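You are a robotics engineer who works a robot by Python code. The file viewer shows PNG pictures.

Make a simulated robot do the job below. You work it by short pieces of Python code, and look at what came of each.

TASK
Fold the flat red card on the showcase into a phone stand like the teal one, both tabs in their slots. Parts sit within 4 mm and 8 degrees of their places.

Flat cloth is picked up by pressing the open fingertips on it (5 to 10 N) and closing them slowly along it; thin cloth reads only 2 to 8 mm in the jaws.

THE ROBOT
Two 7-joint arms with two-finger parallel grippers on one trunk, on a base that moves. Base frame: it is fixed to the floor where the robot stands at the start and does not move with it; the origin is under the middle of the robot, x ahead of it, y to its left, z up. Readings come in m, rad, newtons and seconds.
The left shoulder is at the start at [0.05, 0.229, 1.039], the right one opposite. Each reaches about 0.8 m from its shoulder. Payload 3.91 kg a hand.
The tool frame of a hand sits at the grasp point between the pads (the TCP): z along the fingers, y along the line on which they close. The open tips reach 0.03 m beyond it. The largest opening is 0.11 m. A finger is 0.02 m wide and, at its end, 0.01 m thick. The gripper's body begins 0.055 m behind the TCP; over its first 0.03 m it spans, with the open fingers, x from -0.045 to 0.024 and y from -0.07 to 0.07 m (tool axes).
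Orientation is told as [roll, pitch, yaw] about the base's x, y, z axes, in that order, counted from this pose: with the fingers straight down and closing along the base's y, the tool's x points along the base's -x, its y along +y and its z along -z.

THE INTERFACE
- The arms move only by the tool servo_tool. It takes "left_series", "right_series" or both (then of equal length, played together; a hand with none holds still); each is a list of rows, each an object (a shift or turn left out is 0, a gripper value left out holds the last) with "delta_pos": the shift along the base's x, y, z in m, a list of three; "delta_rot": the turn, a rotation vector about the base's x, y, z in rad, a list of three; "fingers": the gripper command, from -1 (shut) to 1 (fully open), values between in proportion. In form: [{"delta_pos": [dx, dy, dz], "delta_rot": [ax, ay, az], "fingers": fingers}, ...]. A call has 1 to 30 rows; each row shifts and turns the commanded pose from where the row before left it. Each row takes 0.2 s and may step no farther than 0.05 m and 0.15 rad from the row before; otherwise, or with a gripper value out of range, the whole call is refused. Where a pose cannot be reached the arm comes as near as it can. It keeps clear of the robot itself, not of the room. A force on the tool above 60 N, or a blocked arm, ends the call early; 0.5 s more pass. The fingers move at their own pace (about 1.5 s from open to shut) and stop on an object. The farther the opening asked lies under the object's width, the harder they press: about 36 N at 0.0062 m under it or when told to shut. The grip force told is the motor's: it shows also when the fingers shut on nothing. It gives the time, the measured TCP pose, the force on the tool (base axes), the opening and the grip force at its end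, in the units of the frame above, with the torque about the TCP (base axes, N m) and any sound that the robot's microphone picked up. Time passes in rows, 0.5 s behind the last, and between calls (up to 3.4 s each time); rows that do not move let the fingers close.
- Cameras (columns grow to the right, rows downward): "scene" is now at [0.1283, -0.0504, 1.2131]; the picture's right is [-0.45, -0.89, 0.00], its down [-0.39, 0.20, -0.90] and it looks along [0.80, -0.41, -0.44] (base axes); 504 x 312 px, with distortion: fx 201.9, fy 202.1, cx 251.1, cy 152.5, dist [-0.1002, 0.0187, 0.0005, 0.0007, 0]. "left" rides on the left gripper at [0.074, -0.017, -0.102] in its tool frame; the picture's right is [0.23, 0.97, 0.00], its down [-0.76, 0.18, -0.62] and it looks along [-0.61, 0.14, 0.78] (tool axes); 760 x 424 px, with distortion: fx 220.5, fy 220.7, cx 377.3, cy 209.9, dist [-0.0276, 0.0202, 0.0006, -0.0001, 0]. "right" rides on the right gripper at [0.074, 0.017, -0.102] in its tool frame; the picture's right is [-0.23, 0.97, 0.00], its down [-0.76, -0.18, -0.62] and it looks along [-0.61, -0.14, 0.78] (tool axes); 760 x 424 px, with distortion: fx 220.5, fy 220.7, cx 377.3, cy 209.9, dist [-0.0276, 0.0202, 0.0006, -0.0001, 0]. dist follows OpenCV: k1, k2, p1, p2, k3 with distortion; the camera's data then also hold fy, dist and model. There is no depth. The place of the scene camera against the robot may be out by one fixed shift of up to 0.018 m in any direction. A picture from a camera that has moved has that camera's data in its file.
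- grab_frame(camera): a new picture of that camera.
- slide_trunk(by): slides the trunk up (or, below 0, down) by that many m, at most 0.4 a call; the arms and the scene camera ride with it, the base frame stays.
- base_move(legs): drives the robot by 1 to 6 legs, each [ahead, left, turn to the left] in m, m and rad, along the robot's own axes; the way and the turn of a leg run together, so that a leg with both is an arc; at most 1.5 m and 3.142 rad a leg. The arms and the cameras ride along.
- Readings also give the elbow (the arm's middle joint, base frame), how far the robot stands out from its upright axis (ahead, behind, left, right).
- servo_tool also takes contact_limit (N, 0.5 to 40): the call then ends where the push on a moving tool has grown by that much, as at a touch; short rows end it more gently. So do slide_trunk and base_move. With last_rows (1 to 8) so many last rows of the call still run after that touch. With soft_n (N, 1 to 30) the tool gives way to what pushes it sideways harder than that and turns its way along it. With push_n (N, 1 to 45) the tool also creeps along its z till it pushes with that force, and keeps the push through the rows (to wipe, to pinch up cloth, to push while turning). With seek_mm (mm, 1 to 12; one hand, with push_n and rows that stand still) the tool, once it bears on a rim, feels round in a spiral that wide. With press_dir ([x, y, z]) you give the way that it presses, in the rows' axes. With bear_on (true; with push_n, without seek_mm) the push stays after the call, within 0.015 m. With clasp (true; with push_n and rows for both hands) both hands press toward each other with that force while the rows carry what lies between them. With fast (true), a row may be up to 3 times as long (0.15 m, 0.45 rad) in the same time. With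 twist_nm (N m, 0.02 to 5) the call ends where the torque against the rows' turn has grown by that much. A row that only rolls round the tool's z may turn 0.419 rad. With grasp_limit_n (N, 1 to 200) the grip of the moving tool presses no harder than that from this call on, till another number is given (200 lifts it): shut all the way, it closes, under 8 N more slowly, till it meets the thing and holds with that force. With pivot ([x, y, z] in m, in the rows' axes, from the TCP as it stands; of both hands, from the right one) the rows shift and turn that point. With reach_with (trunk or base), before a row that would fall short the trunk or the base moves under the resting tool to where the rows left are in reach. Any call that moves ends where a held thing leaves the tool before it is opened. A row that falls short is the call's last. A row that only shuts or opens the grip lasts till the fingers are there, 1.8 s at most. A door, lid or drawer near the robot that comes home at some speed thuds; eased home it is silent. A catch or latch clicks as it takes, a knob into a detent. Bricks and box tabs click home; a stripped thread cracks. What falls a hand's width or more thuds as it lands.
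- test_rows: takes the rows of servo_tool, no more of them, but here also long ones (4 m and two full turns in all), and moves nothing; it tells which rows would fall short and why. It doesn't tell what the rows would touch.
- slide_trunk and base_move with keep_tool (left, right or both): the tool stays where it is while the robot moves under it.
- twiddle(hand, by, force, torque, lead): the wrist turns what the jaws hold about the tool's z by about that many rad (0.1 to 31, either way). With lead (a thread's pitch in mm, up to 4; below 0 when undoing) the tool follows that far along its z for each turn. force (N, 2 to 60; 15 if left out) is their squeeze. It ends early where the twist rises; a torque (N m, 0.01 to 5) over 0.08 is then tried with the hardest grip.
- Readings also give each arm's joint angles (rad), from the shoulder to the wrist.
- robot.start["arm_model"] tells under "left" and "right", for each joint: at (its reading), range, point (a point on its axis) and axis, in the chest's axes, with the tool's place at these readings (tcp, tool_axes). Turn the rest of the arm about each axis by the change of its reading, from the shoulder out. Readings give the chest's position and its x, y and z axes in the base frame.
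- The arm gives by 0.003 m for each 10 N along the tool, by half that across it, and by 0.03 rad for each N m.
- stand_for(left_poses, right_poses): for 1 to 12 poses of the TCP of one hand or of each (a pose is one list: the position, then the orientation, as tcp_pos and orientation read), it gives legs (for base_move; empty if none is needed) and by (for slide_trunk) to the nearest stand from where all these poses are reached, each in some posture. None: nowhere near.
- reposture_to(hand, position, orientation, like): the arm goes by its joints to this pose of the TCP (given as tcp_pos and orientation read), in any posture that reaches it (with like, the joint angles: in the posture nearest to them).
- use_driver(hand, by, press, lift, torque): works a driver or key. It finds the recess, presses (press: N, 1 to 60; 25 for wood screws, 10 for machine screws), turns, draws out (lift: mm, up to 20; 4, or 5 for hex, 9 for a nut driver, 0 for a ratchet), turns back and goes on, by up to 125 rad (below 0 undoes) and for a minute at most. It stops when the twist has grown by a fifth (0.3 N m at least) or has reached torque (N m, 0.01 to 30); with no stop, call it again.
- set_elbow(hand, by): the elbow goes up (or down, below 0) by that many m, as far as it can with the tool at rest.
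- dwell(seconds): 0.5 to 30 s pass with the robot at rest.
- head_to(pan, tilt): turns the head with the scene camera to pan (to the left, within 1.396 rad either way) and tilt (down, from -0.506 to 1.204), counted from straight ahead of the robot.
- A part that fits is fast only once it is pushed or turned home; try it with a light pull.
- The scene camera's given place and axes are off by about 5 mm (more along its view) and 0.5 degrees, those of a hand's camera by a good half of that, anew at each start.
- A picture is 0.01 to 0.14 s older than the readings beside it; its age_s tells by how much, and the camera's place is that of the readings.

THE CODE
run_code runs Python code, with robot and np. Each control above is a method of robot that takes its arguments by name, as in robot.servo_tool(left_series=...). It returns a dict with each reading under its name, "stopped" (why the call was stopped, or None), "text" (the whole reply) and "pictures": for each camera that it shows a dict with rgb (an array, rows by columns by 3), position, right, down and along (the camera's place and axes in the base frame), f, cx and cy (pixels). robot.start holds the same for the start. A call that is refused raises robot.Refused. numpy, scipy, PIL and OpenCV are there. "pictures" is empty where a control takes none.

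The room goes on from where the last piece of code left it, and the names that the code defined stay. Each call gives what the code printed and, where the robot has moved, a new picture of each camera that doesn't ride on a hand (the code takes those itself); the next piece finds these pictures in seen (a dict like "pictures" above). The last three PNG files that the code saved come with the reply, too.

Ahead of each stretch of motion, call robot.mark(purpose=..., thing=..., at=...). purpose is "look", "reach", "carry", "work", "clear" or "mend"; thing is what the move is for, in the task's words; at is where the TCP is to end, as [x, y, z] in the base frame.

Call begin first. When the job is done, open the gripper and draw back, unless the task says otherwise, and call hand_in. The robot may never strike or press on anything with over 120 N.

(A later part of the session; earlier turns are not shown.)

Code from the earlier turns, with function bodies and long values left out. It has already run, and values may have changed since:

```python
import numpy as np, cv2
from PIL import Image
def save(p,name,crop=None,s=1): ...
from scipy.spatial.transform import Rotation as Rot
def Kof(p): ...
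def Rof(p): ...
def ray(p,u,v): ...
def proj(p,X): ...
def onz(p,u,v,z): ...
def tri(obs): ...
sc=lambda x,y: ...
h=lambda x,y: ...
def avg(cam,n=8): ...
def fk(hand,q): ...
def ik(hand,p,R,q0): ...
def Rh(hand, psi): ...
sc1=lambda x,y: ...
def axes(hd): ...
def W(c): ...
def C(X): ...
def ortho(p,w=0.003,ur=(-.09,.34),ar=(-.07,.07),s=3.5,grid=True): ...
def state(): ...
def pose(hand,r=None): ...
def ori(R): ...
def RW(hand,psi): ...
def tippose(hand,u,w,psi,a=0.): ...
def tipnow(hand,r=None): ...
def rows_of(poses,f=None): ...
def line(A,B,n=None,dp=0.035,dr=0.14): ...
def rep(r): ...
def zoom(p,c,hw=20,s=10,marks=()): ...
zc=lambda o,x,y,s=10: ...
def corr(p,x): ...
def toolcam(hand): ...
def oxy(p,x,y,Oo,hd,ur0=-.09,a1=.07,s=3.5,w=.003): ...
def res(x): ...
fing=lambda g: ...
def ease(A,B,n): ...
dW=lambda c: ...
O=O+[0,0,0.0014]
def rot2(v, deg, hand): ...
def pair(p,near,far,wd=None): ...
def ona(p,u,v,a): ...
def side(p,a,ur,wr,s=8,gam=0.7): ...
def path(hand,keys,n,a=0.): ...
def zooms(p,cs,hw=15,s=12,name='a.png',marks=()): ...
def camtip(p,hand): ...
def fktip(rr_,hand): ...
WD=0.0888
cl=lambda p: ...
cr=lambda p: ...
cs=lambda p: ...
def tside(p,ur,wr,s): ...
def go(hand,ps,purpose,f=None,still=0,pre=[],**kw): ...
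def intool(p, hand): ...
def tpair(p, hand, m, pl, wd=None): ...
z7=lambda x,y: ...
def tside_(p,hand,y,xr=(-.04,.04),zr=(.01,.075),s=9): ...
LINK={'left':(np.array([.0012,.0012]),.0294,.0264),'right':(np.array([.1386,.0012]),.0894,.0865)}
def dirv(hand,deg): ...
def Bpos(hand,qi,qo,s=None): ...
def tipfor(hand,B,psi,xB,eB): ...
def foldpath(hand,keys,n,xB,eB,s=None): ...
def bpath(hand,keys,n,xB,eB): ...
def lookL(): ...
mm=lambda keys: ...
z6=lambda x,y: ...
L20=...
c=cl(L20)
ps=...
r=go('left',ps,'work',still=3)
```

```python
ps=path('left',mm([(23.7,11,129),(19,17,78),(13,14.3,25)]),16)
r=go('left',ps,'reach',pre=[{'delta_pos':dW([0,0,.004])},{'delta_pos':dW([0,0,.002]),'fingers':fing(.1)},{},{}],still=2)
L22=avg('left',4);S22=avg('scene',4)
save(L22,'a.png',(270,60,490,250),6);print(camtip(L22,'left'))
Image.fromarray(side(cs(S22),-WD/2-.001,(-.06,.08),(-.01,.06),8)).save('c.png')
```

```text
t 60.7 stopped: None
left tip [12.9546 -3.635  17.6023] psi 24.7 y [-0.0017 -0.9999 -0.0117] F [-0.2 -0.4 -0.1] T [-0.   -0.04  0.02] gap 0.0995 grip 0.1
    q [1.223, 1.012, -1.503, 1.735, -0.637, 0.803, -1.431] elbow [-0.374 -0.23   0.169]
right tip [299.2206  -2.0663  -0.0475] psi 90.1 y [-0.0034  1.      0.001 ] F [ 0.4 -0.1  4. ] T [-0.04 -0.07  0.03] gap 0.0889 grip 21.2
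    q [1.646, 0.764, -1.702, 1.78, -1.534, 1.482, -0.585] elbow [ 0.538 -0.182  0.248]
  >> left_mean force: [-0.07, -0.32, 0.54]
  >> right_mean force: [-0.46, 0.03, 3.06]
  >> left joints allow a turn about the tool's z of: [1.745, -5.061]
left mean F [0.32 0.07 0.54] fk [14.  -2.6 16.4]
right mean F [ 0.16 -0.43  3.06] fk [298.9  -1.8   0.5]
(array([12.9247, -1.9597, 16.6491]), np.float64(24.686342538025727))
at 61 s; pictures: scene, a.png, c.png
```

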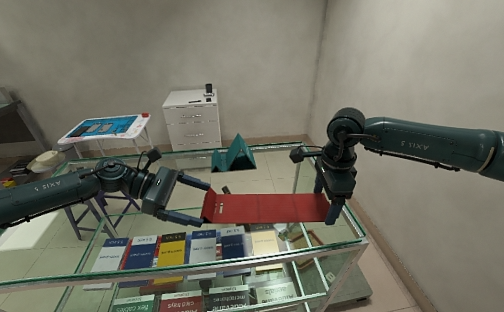

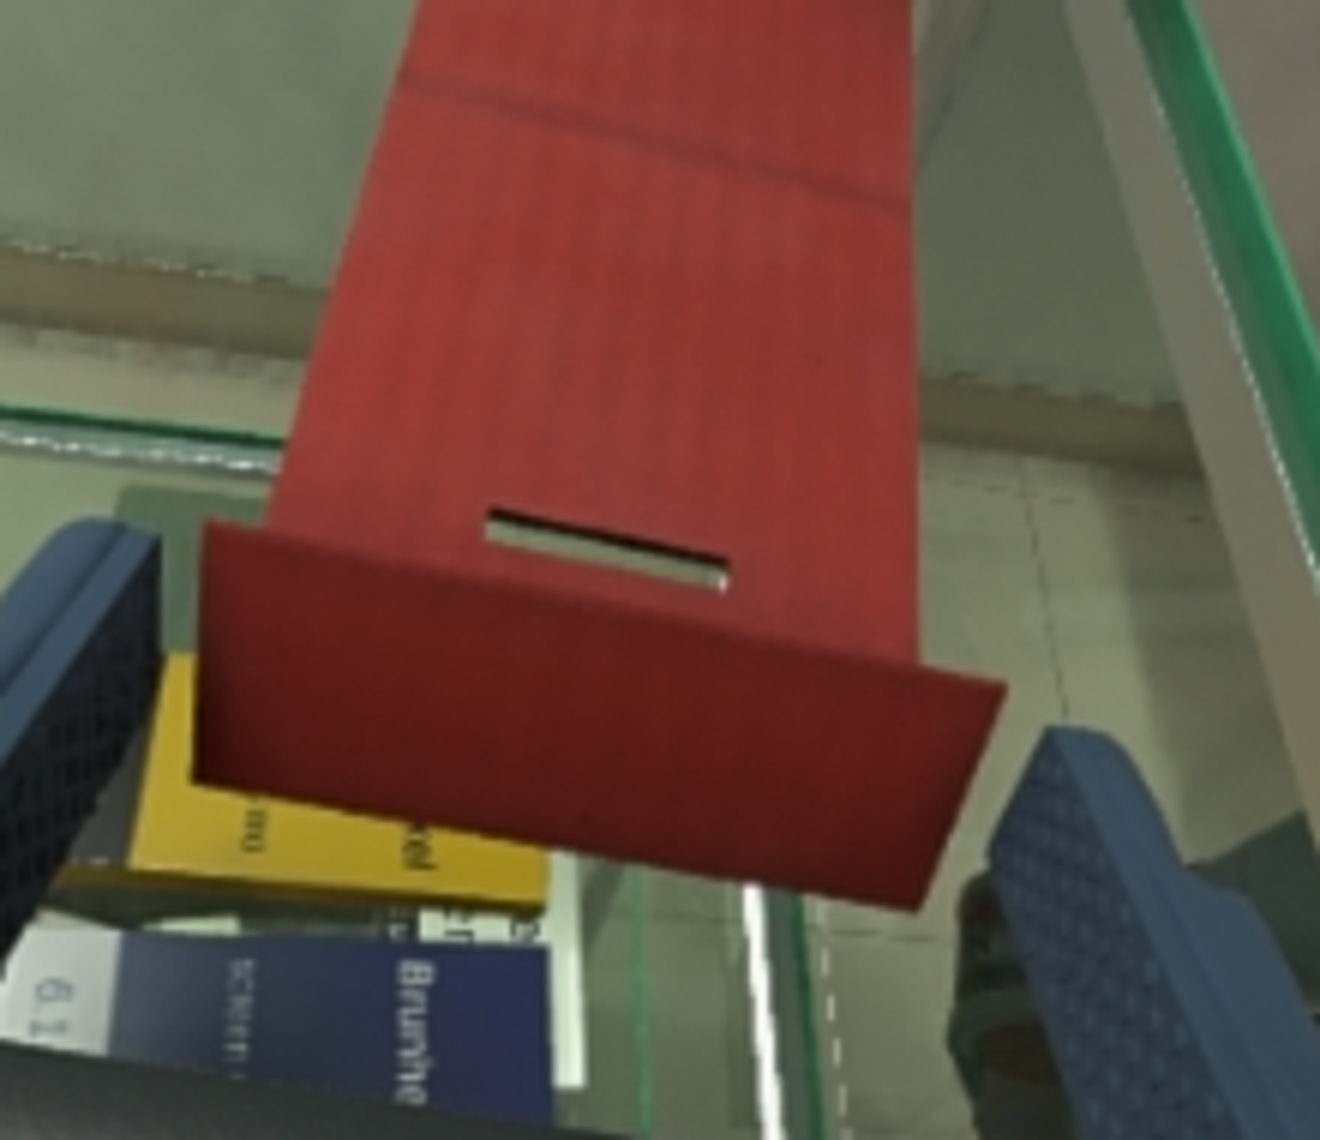

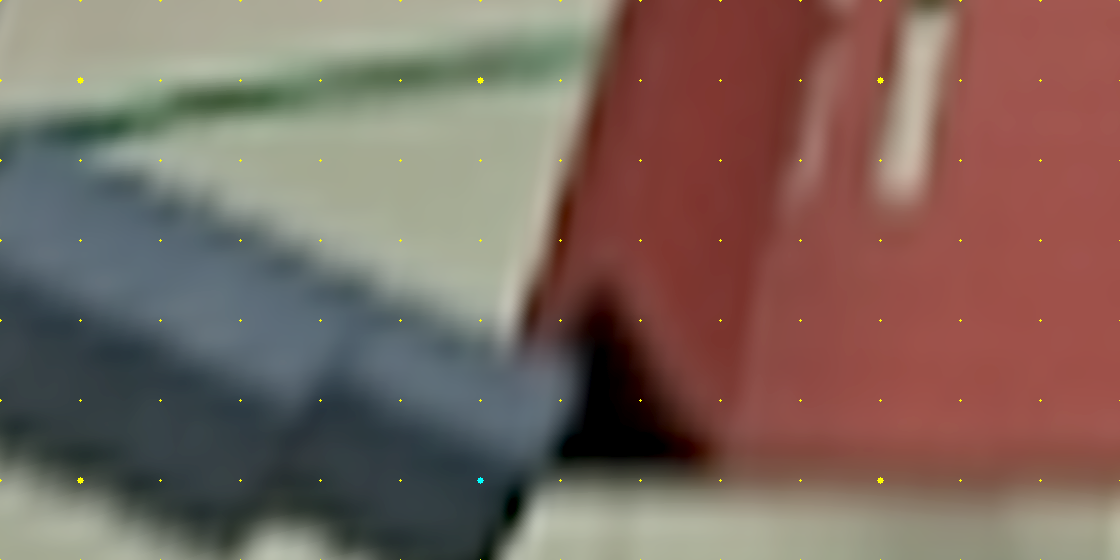

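```python
c=cl(L22)
print('apex',pair(c,z6(1009,683),z6(204,519)),tpair(L22,'left',z6(204,519),z6(1009,683)))
print('c2 outer',pair(c,z6(917,911),z6(191,781)),tpair(L22,'left',z6(191,781),z6(917,911)))
print('slot2 right top',C(onz(c,*z6(730,558),O[2]+.0024)),C(onz(c,*z6(489,505),O[2]+.0024)))
print('c3',C(onz(c,*z6(915,215),O[2]+.0024)),C(onz(c,*z6(399,72),O[2]+.0024)))
R7=avg('right',4)
Image.fromarray(ortho(cr(R7),w=.0024,ur=(.21,.34),s=8)).save('a.png');print(camtip(R7,'right'))
```

```text
apex (array([17.5883, -0.8915, 28.9034]), array([-0.,  0.,  0., -0.])) (array([13.0542, -1.1253, -0.9502]), array([ 0.2, -0.7, -0.2,  0.8]))
c2 outer (array([ 1.8302, -0.733 ,  1.7951]), array([ 0. , -0.1, -0. ,  0.1])) (array([-18.1128,  -0.9142,  -3.9744]), array([ 0.1, -0.4, -0.1,  0.5]))
slot2 right top [ 0.0515 -0.0178  0.0024] [0.0519 0.016  0.0024]
c3 [ 0.1366 -0.0459  0.0024] [0.1396 0.0435 0.0024]
(array([298.375 ,  -1.4806,   0.96  ]), np.float64(89.9163316514596))
at 61 s; pictures: a.png
```

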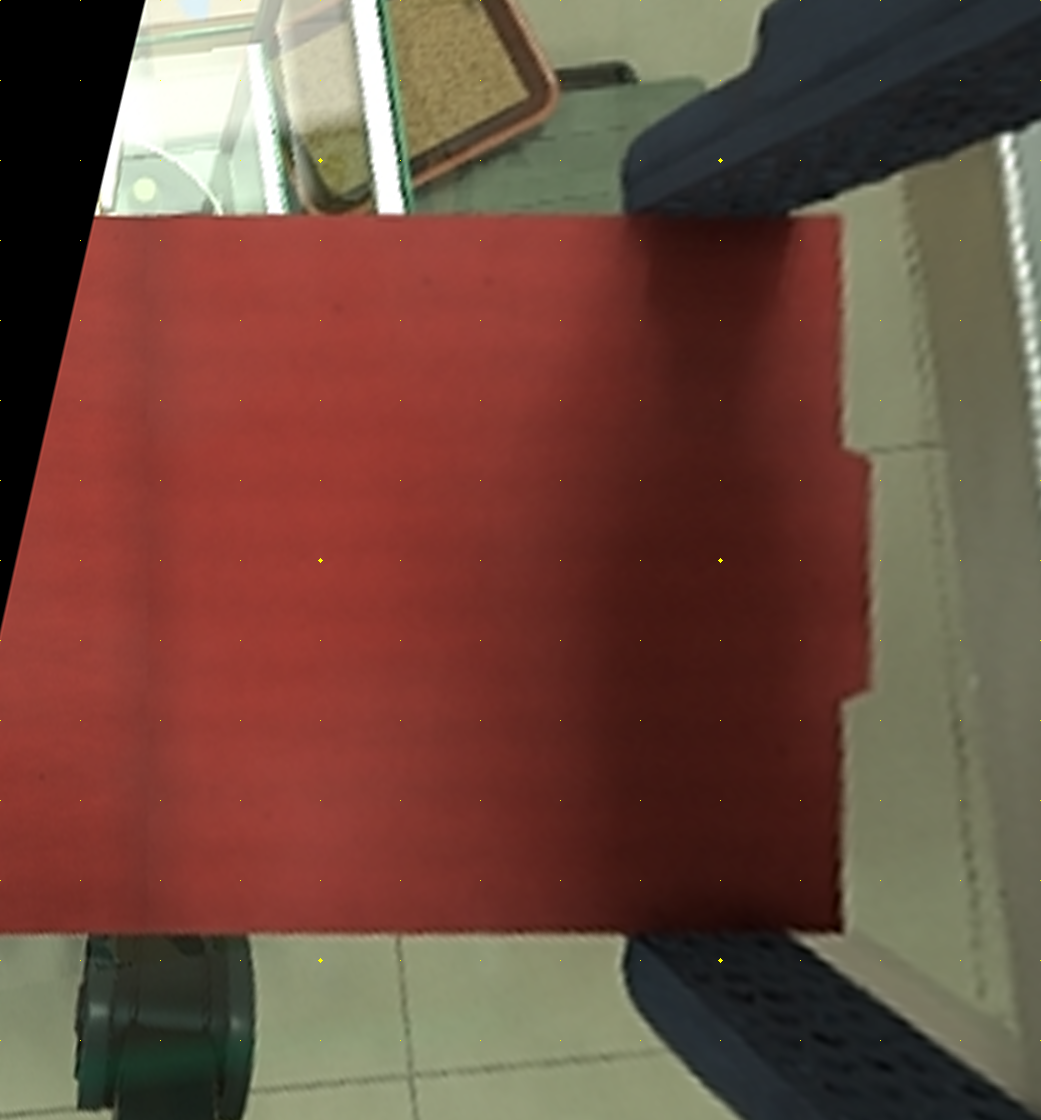

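```python
rl=[{'delta_pos':dW([.001,.0005,-.0013]),'delta_rot':dW([-.004,0,0])},{'delta_pos':dW([.001,.0005,-.0013]),'delta_rot':dW([-.004,0,0])},{},{},{'fingers':-1},{'delta_pos':dW([0,0,-.002])},{},{},{}]
rr=[{'fingers':fing(.095),'delta_pos':dW([0,0,.002])},{'delta_pos':dW([.002,0,0.0005])},{'delta_pos':dW([.008,0,0])},{'delta_pos':dW([.002,0,-.0025])},{},{'fingers':-1},{},{},{}]
robot.mark(purpose='reach',thing='red card',at=[float(x) for x in pose('right')[0]+dW([.012,0,0])])
r=rep(robot.servo_tool(left_series=rl,right_series=rr,grasp_limit_n=24))
R8=avg('right',4);L23=avg('left',3)
Image.fromarray(ortho(cr(R8),w=.0024,ur=(.21,.34),s=8)).save('a.png');print(camtip(R8,'right'),fktip(r,'right'))
save(L23,'b.png',(270,60,490,250),6)
```

```text
t 63.5 stopped: None
left tip [15.7795 -1.0123 15.4339] psi 24.5 y [-0.0065 -1.     -0.0017] F [-0.3 -1.   3.7] T [-0.03 -0.05 -0.03] gap 0.0888 grip 21.3
    q [1.216, 1.0, -1.501, 1.721, -0.632, 0.806, -1.433] elbow [-0.376 -0.226  0.172]
right tip [311.1906  -1.6416   1.1525] psi 90.1 y [-0.0014  1.      0.001 ] F [0.6 2.  2.8] T [-0.02 -0.01 -0.03] gap 0.0889 grip 20.6
    q [1.644, 0.794, -1.702, 1.78, -1.536, 1.484, -0.613] elbow [ 0.544 -0.188  0.243]
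  >> left_mean force: [-1.01, 0.83, 3.12]
  >> right_mean force: [0.75, -0.24, 2.71]
  >> left joints allow a turn about the tool's z of: [1.745, -5.061]
  >> right joints allow a turn about the tool's z of: [3.491, -2.269]
(array([310.5022,  -0.7114,   1.0869]), np.float64(90.11872170277233)) [311.3852  -1.4702  -0.1286]
at 64 s; pictures: scene, a.png, b.png
```

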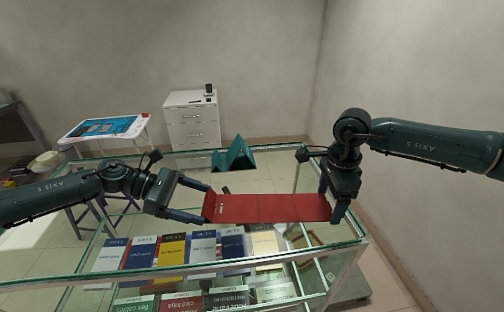

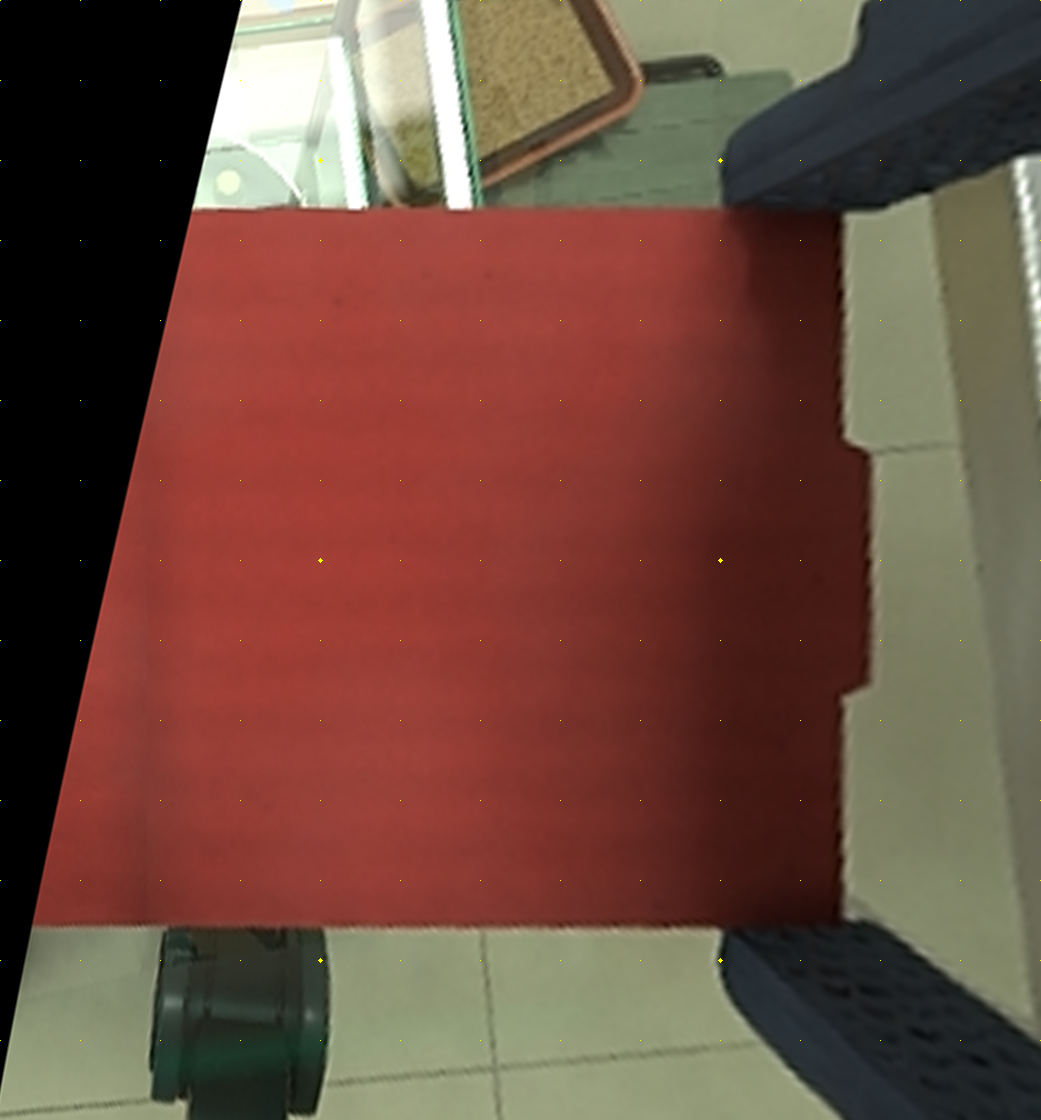

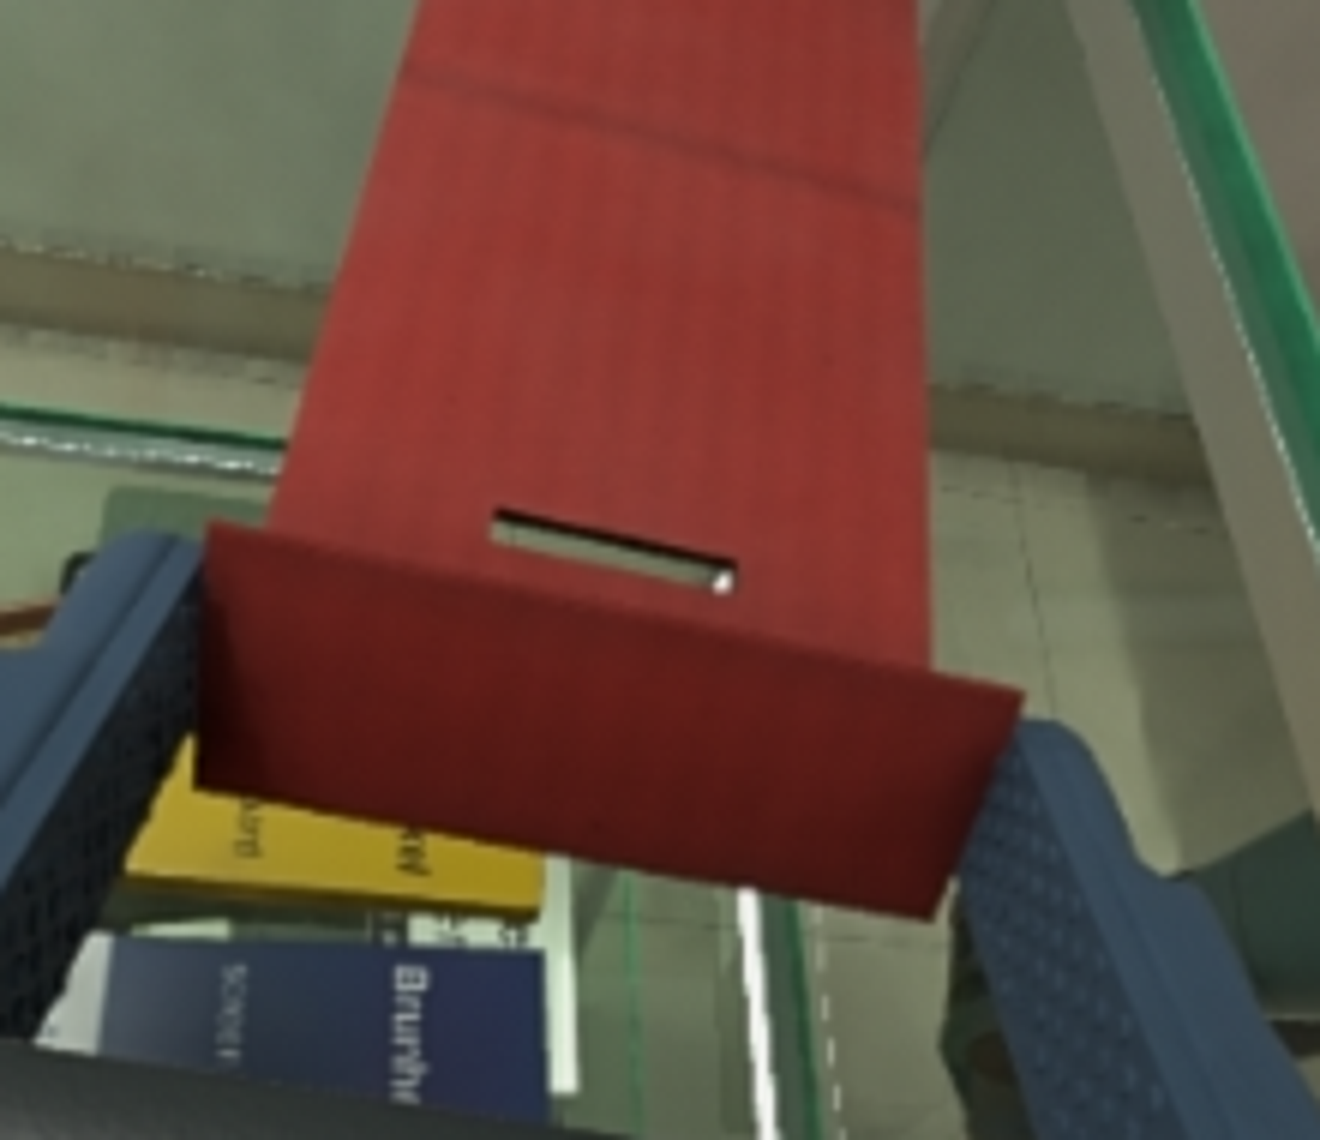

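```python
LINK['right']=(np.array([.1388,.0012]),.0898,.0867)
ps=foldpath('right',[(0,0,90),(3,47,140)],9,-.0043,.0012)
ps[0]=(ps[0][0]-[0,0,.0018],ps[0][1])
r=go('right',ps,'work',still=2)
def lookR():
    p=avg('right',4);s=avg('scene',3)
    save(p,'a.png',(270,60,490,250),6)
    Image.fromarray(tside_(p,'right',-WD/2,(-.05,.05),(.0,.08))).save('b.png')
    Image.fromarray(side(cs(s),-WD/2-.001,(-.02,.33),(-.01,.16),4)).save('c.png')
    print('camtip',camtip(p,'right'));return p
R9=lookR()
```

```text
t 65.8 stopped: None
left tip [13.1666 -2.6566 14.152 ] psi 24.6 y [-0.0085 -1.     -0.0017] F [-4.5 -1.   4.1] T [-0.07 -0.04 -0.08] gap 0.0888 grip 20.8
    q [1.237, 1.004, -1.529, 1.719, -0.611, 0.805, -1.449] elbow [-0.372 -0.226  0.173]
right tip [283.8956  -1.8689  71.3539] psi 140.7 y [0.0052 1.     0.0019] F [4.5 1.2 0.7] T [-0.11 -0.18 -0.27] gap 0.0889 grip 20.4
    q [1.988, 0.096, -2.187, 1.529, -1.407, 1.892, -0.386] elbow [ 0.351 -0.126  0.348]
  >> left_mean force: [0.53, 3.95, 4.32]
  >> right_mean force: [-0.57, -4.56, 0.74]
  >> right joints allow a turn about the tool's z of: [3.491, -2.618]
left mean F [-3.82 -1.13  4.32] fk [13.3 -1.1 13.5]
right mean F [4.4  1.34 0.74] fk [284.7  -1.7  71.3]
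camtip (array([283.6786,  -1.2942,  71.5396]), np.float64(140.6042270968911))
at 66 s; pictures: scene, a.png, b.png, c.png
```

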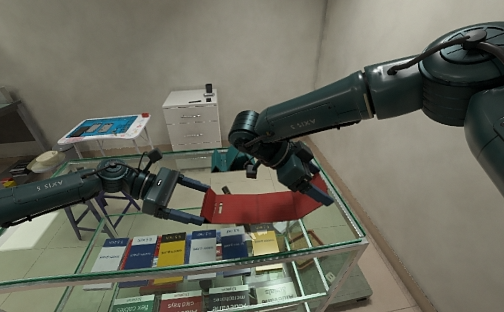

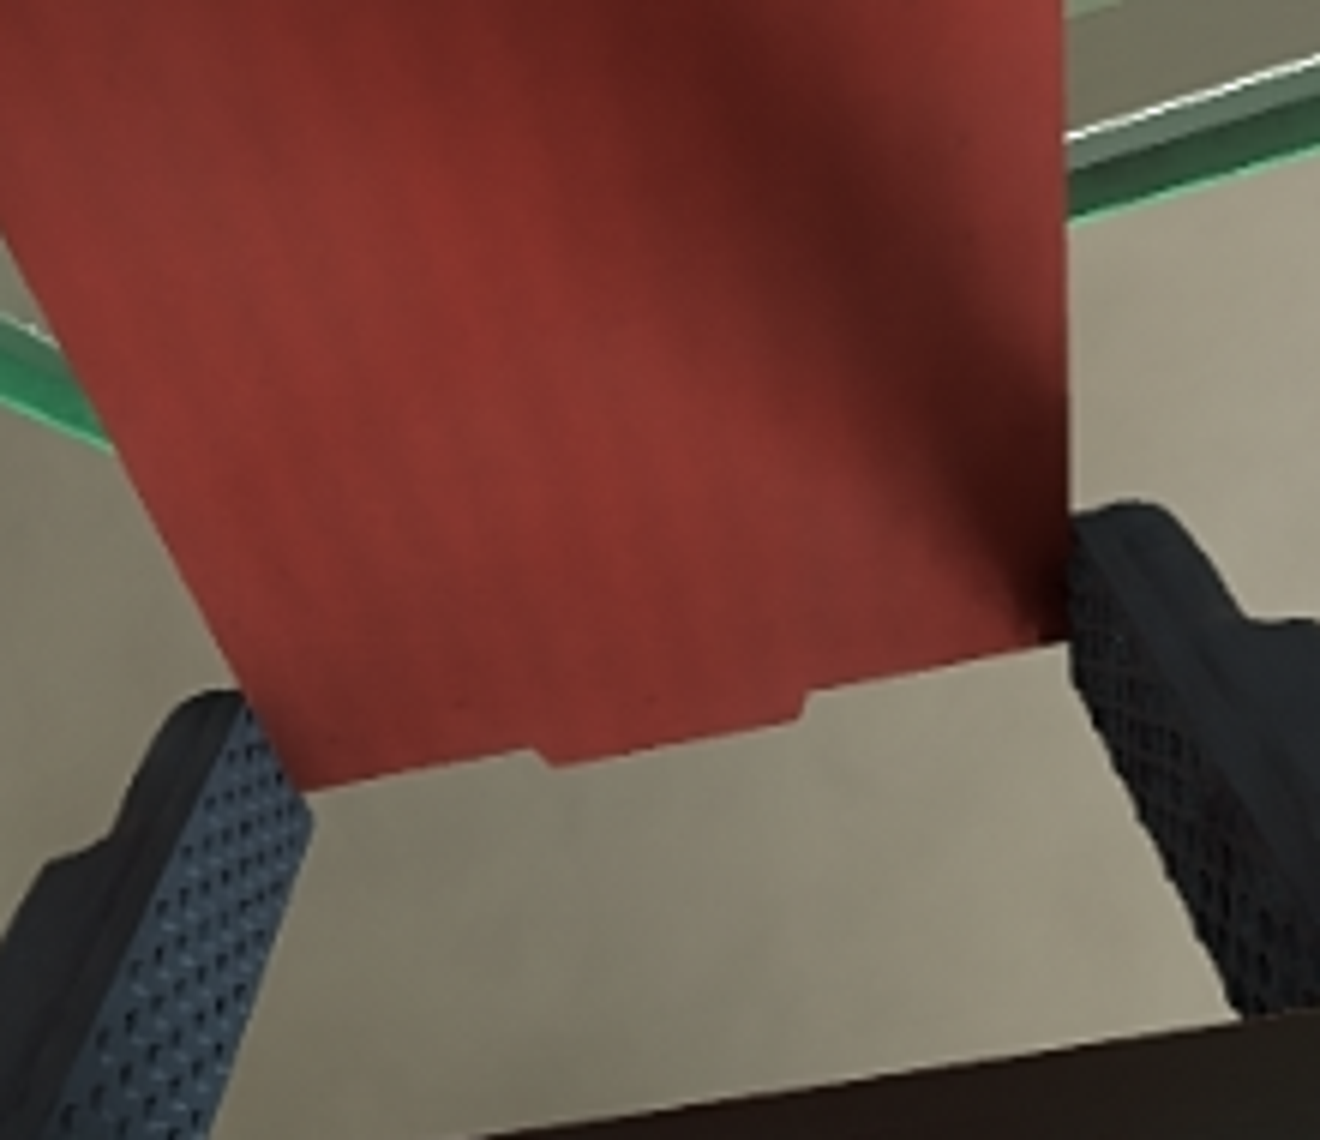

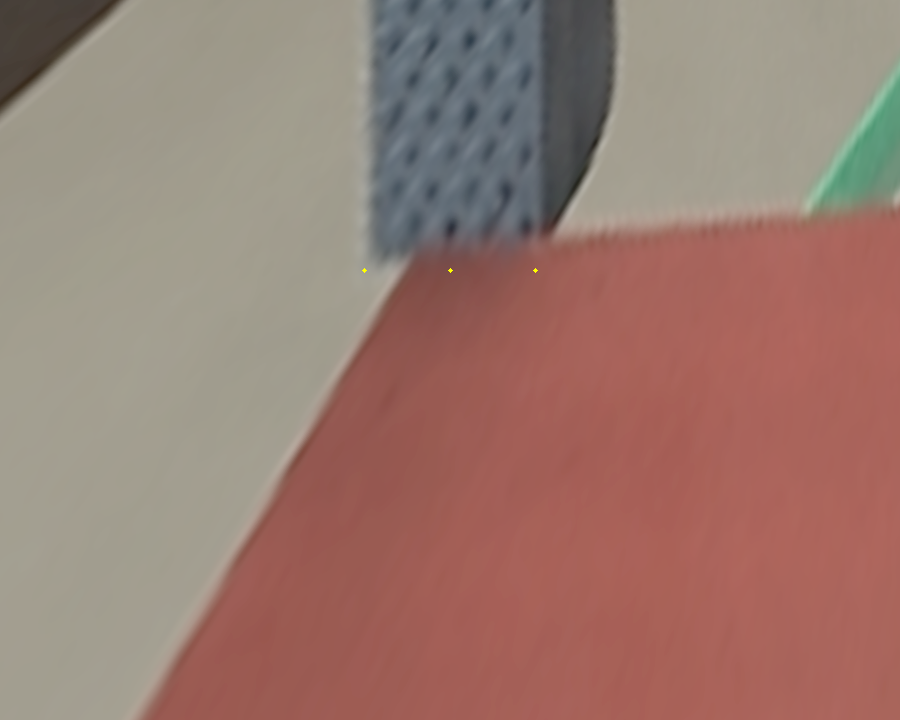

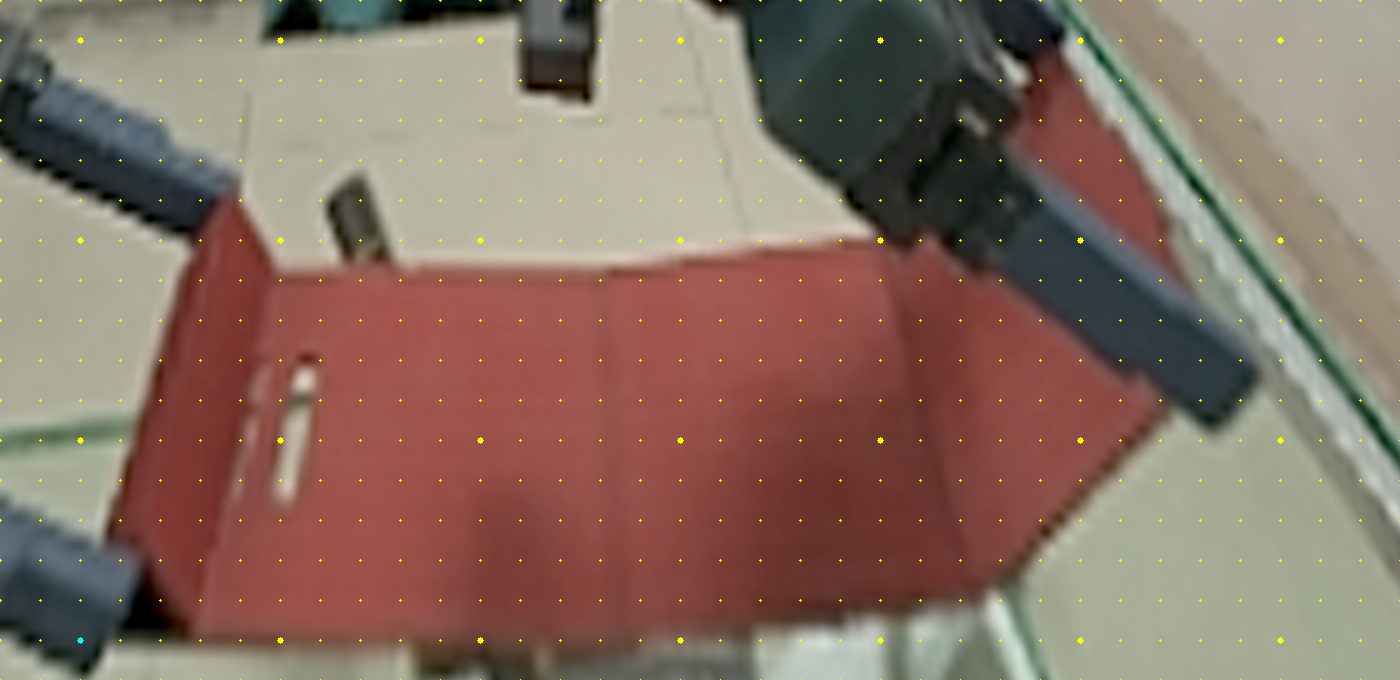

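```python
ps=foldpath('right',[(3,47,140),(10,78,126),(38,98,106)],14,-.0043,.0012)
r=go('right',ps,'work',f=-1,still=2,grasp_limit_n=15)
R10=lookR()
```

```text
t 69.1 stopped: None
left tip [14.5043 -3.1566 14.1979] psi 24.7 y [-0.006  -1.     -0.0038] F [-2.6 -0.5  3.9] T [ 0.01 -0.1  -0.14] gap 0.0888 grip 20.1
    q [1.239, 1.004, -1.532, 1.724, -0.618, 0.798, -1.443] elbow [-0.373 -0.228  0.173]
right tip [143.7966  -2.6302 116.0293] psi 106.1 y [-0.0065  1.      0.0038] F [ 1.3  1.2 -0.1] T [ 0.   -0.08  0.02] gap 0.089 grip 14.8
    q [2.047, 0.094, -1.899, 1.403, -1.164, 1.662, -0.41] elbow [ 0.346 -0.138  0.37 ]
  >> left_mean force: [0.52, 2.46, 3.75]
  >> right_mean force: [0.16, -1.68, 0.52]
  >> right joints allow a turn about the tool's z of: [3.665, -2.618]
left mean F [-2.46 -0.53  3.75] fk [14.1 -1.5 12.7]
right mean F [1.47 0.83 0.52] fk [143.1  -2.1 116.2]
camtip (array([142.6594,  -1.2093, 118.0788]), np.float64(106.16758260723644))
at 69 s; pictures: scene, a.png, b.png, c.png
```

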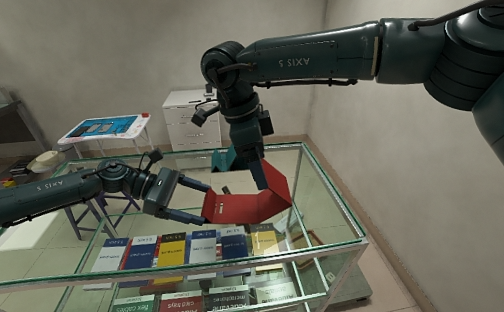

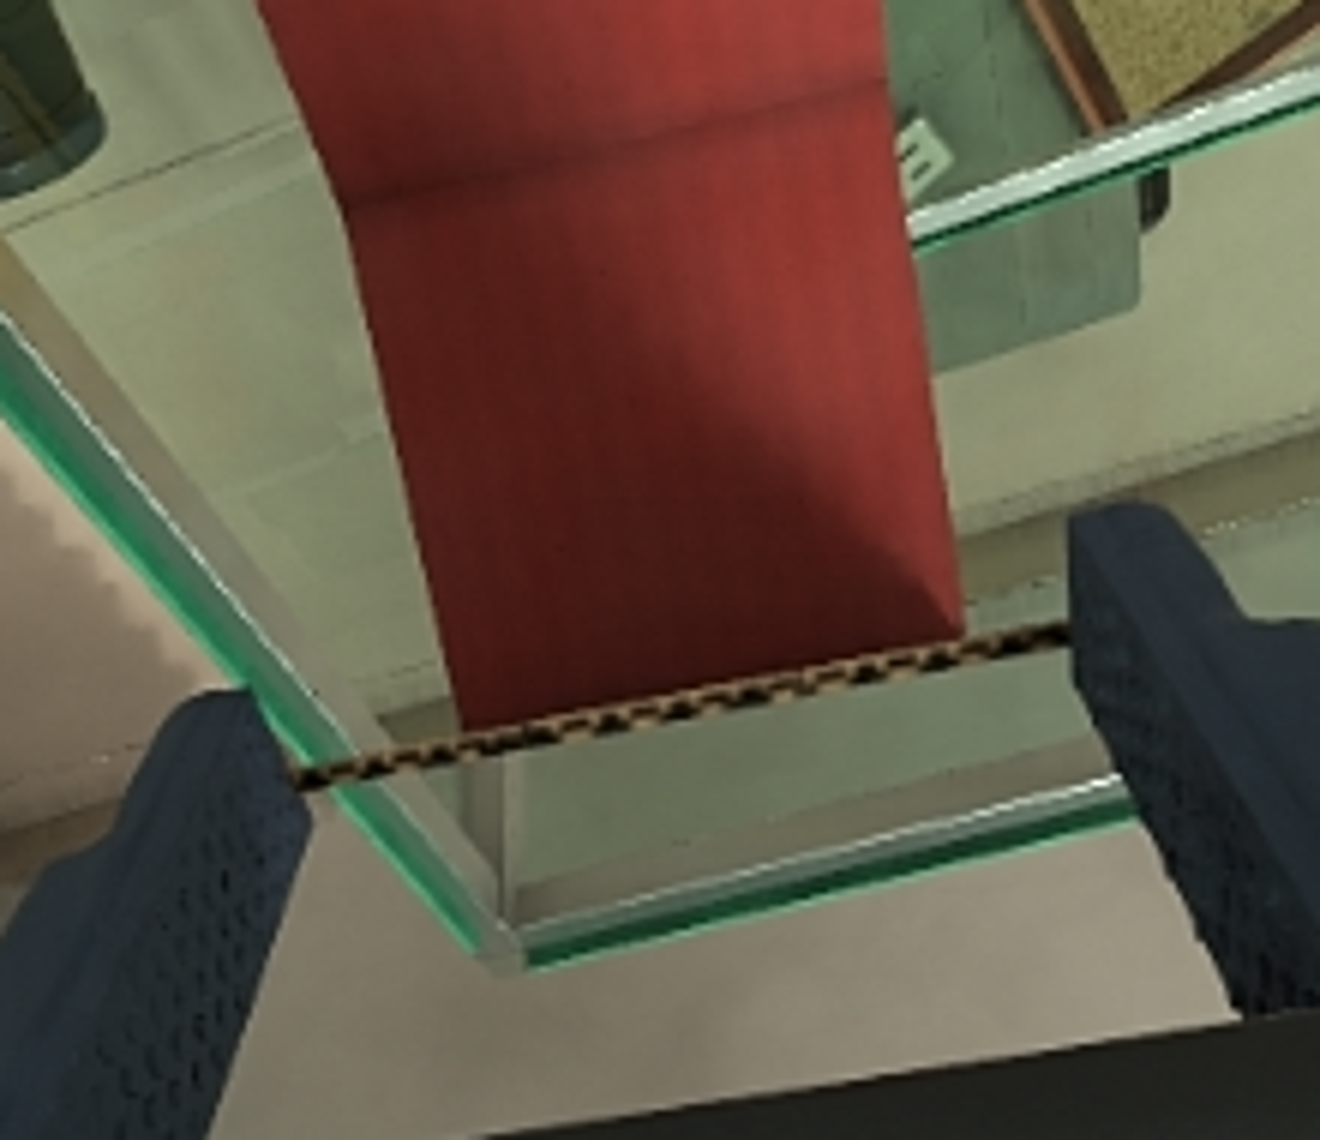

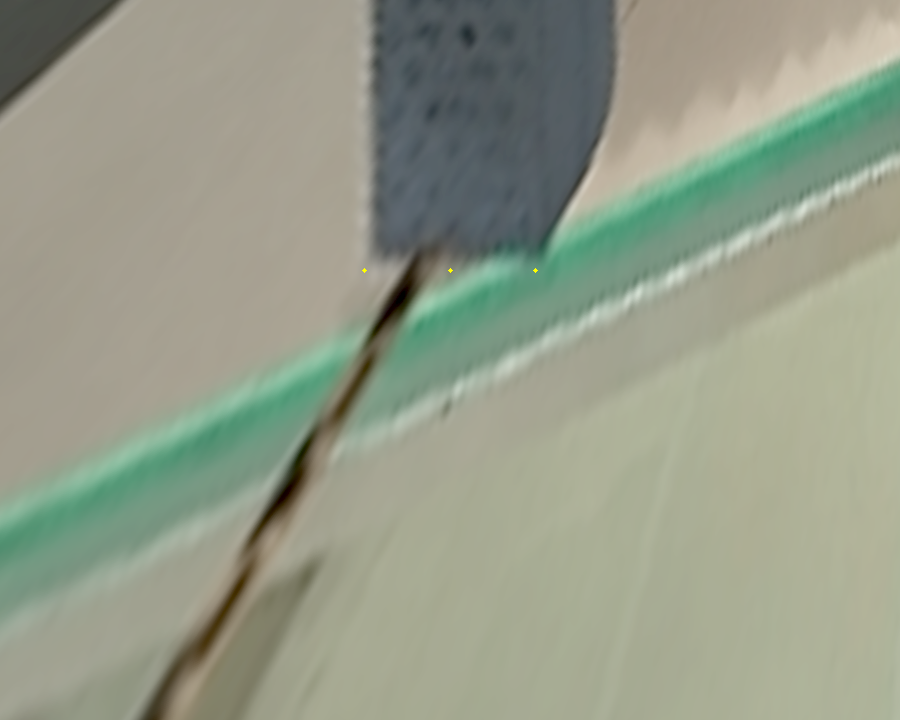

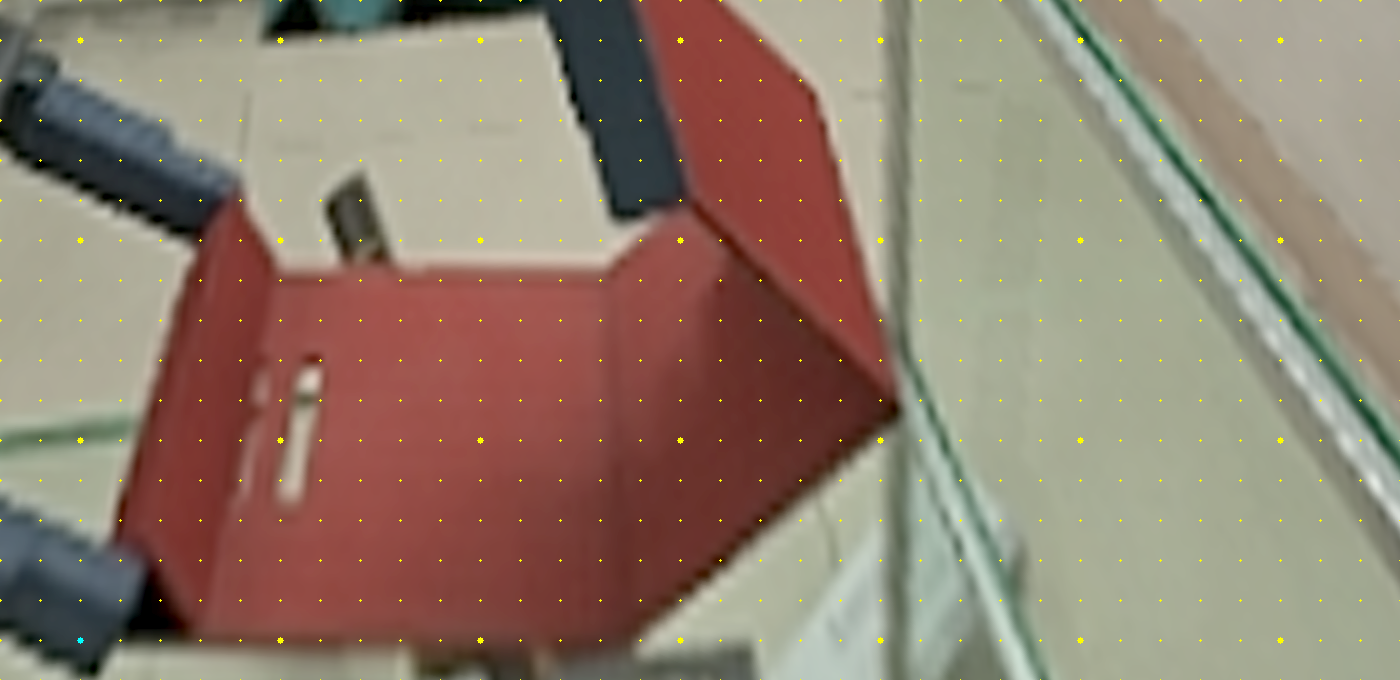

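```python
ps=foldpath('right',[(38,98,106),(77,113,93),(113,120,85)],14,-.0043,.0012)
r=go('right',ps,'work',still=3)
if r:
    R11=lookR();L24=avg('left',4)
    save(L24,'b.png',(270,60,490,250),6)
```

```text
t 72.6 stopped: None
left tip [14.8188 -3.1364 14.1975] psi 24.7 y [-0.0056 -1.     -0.0021] F [-0.9 -1.5  3.2] T [-0.01 -0.15 -0.09] gap 0.0888 grip 20.7
    q [1.241, 1.002, -1.532, 1.724, -0.616, 0.798, -1.44] elbow [-0.373 -0.228  0.172]
right tip [46.9095 -1.9709 15.6665] psi 85.0 y [-0.0039  1.      0.006 ] F [-0.1  1.8  2.6] T [ 0.01 -0.06  0.  ] gap 0.089 grip 15.0
    q [1.819, 0.059, -1.881, 1.408, -1.248, 1.244, -0.326] elbow [ 0.337 -0.114  0.301]
  >> left_mean force: [-1.34, 1.37, 3.69]
  >> right_mean force: [1.77, 0.17, 2.13]
  >> right joints allow a turn about the tool's z of: [3.84, -2.618]
left mean F [-0.7  -1.78  3.69] fk [15.5 -0.8 13.3]
right mean F [-0.88  1.55  2.13] fk [46.6 -0.7 15.8]
camtip (array([46.122 , -1.1818, 15.9148]), np.float64(85.07687724798805))
at 73 s; pictures: scene, a.png, c.png, b.png
```

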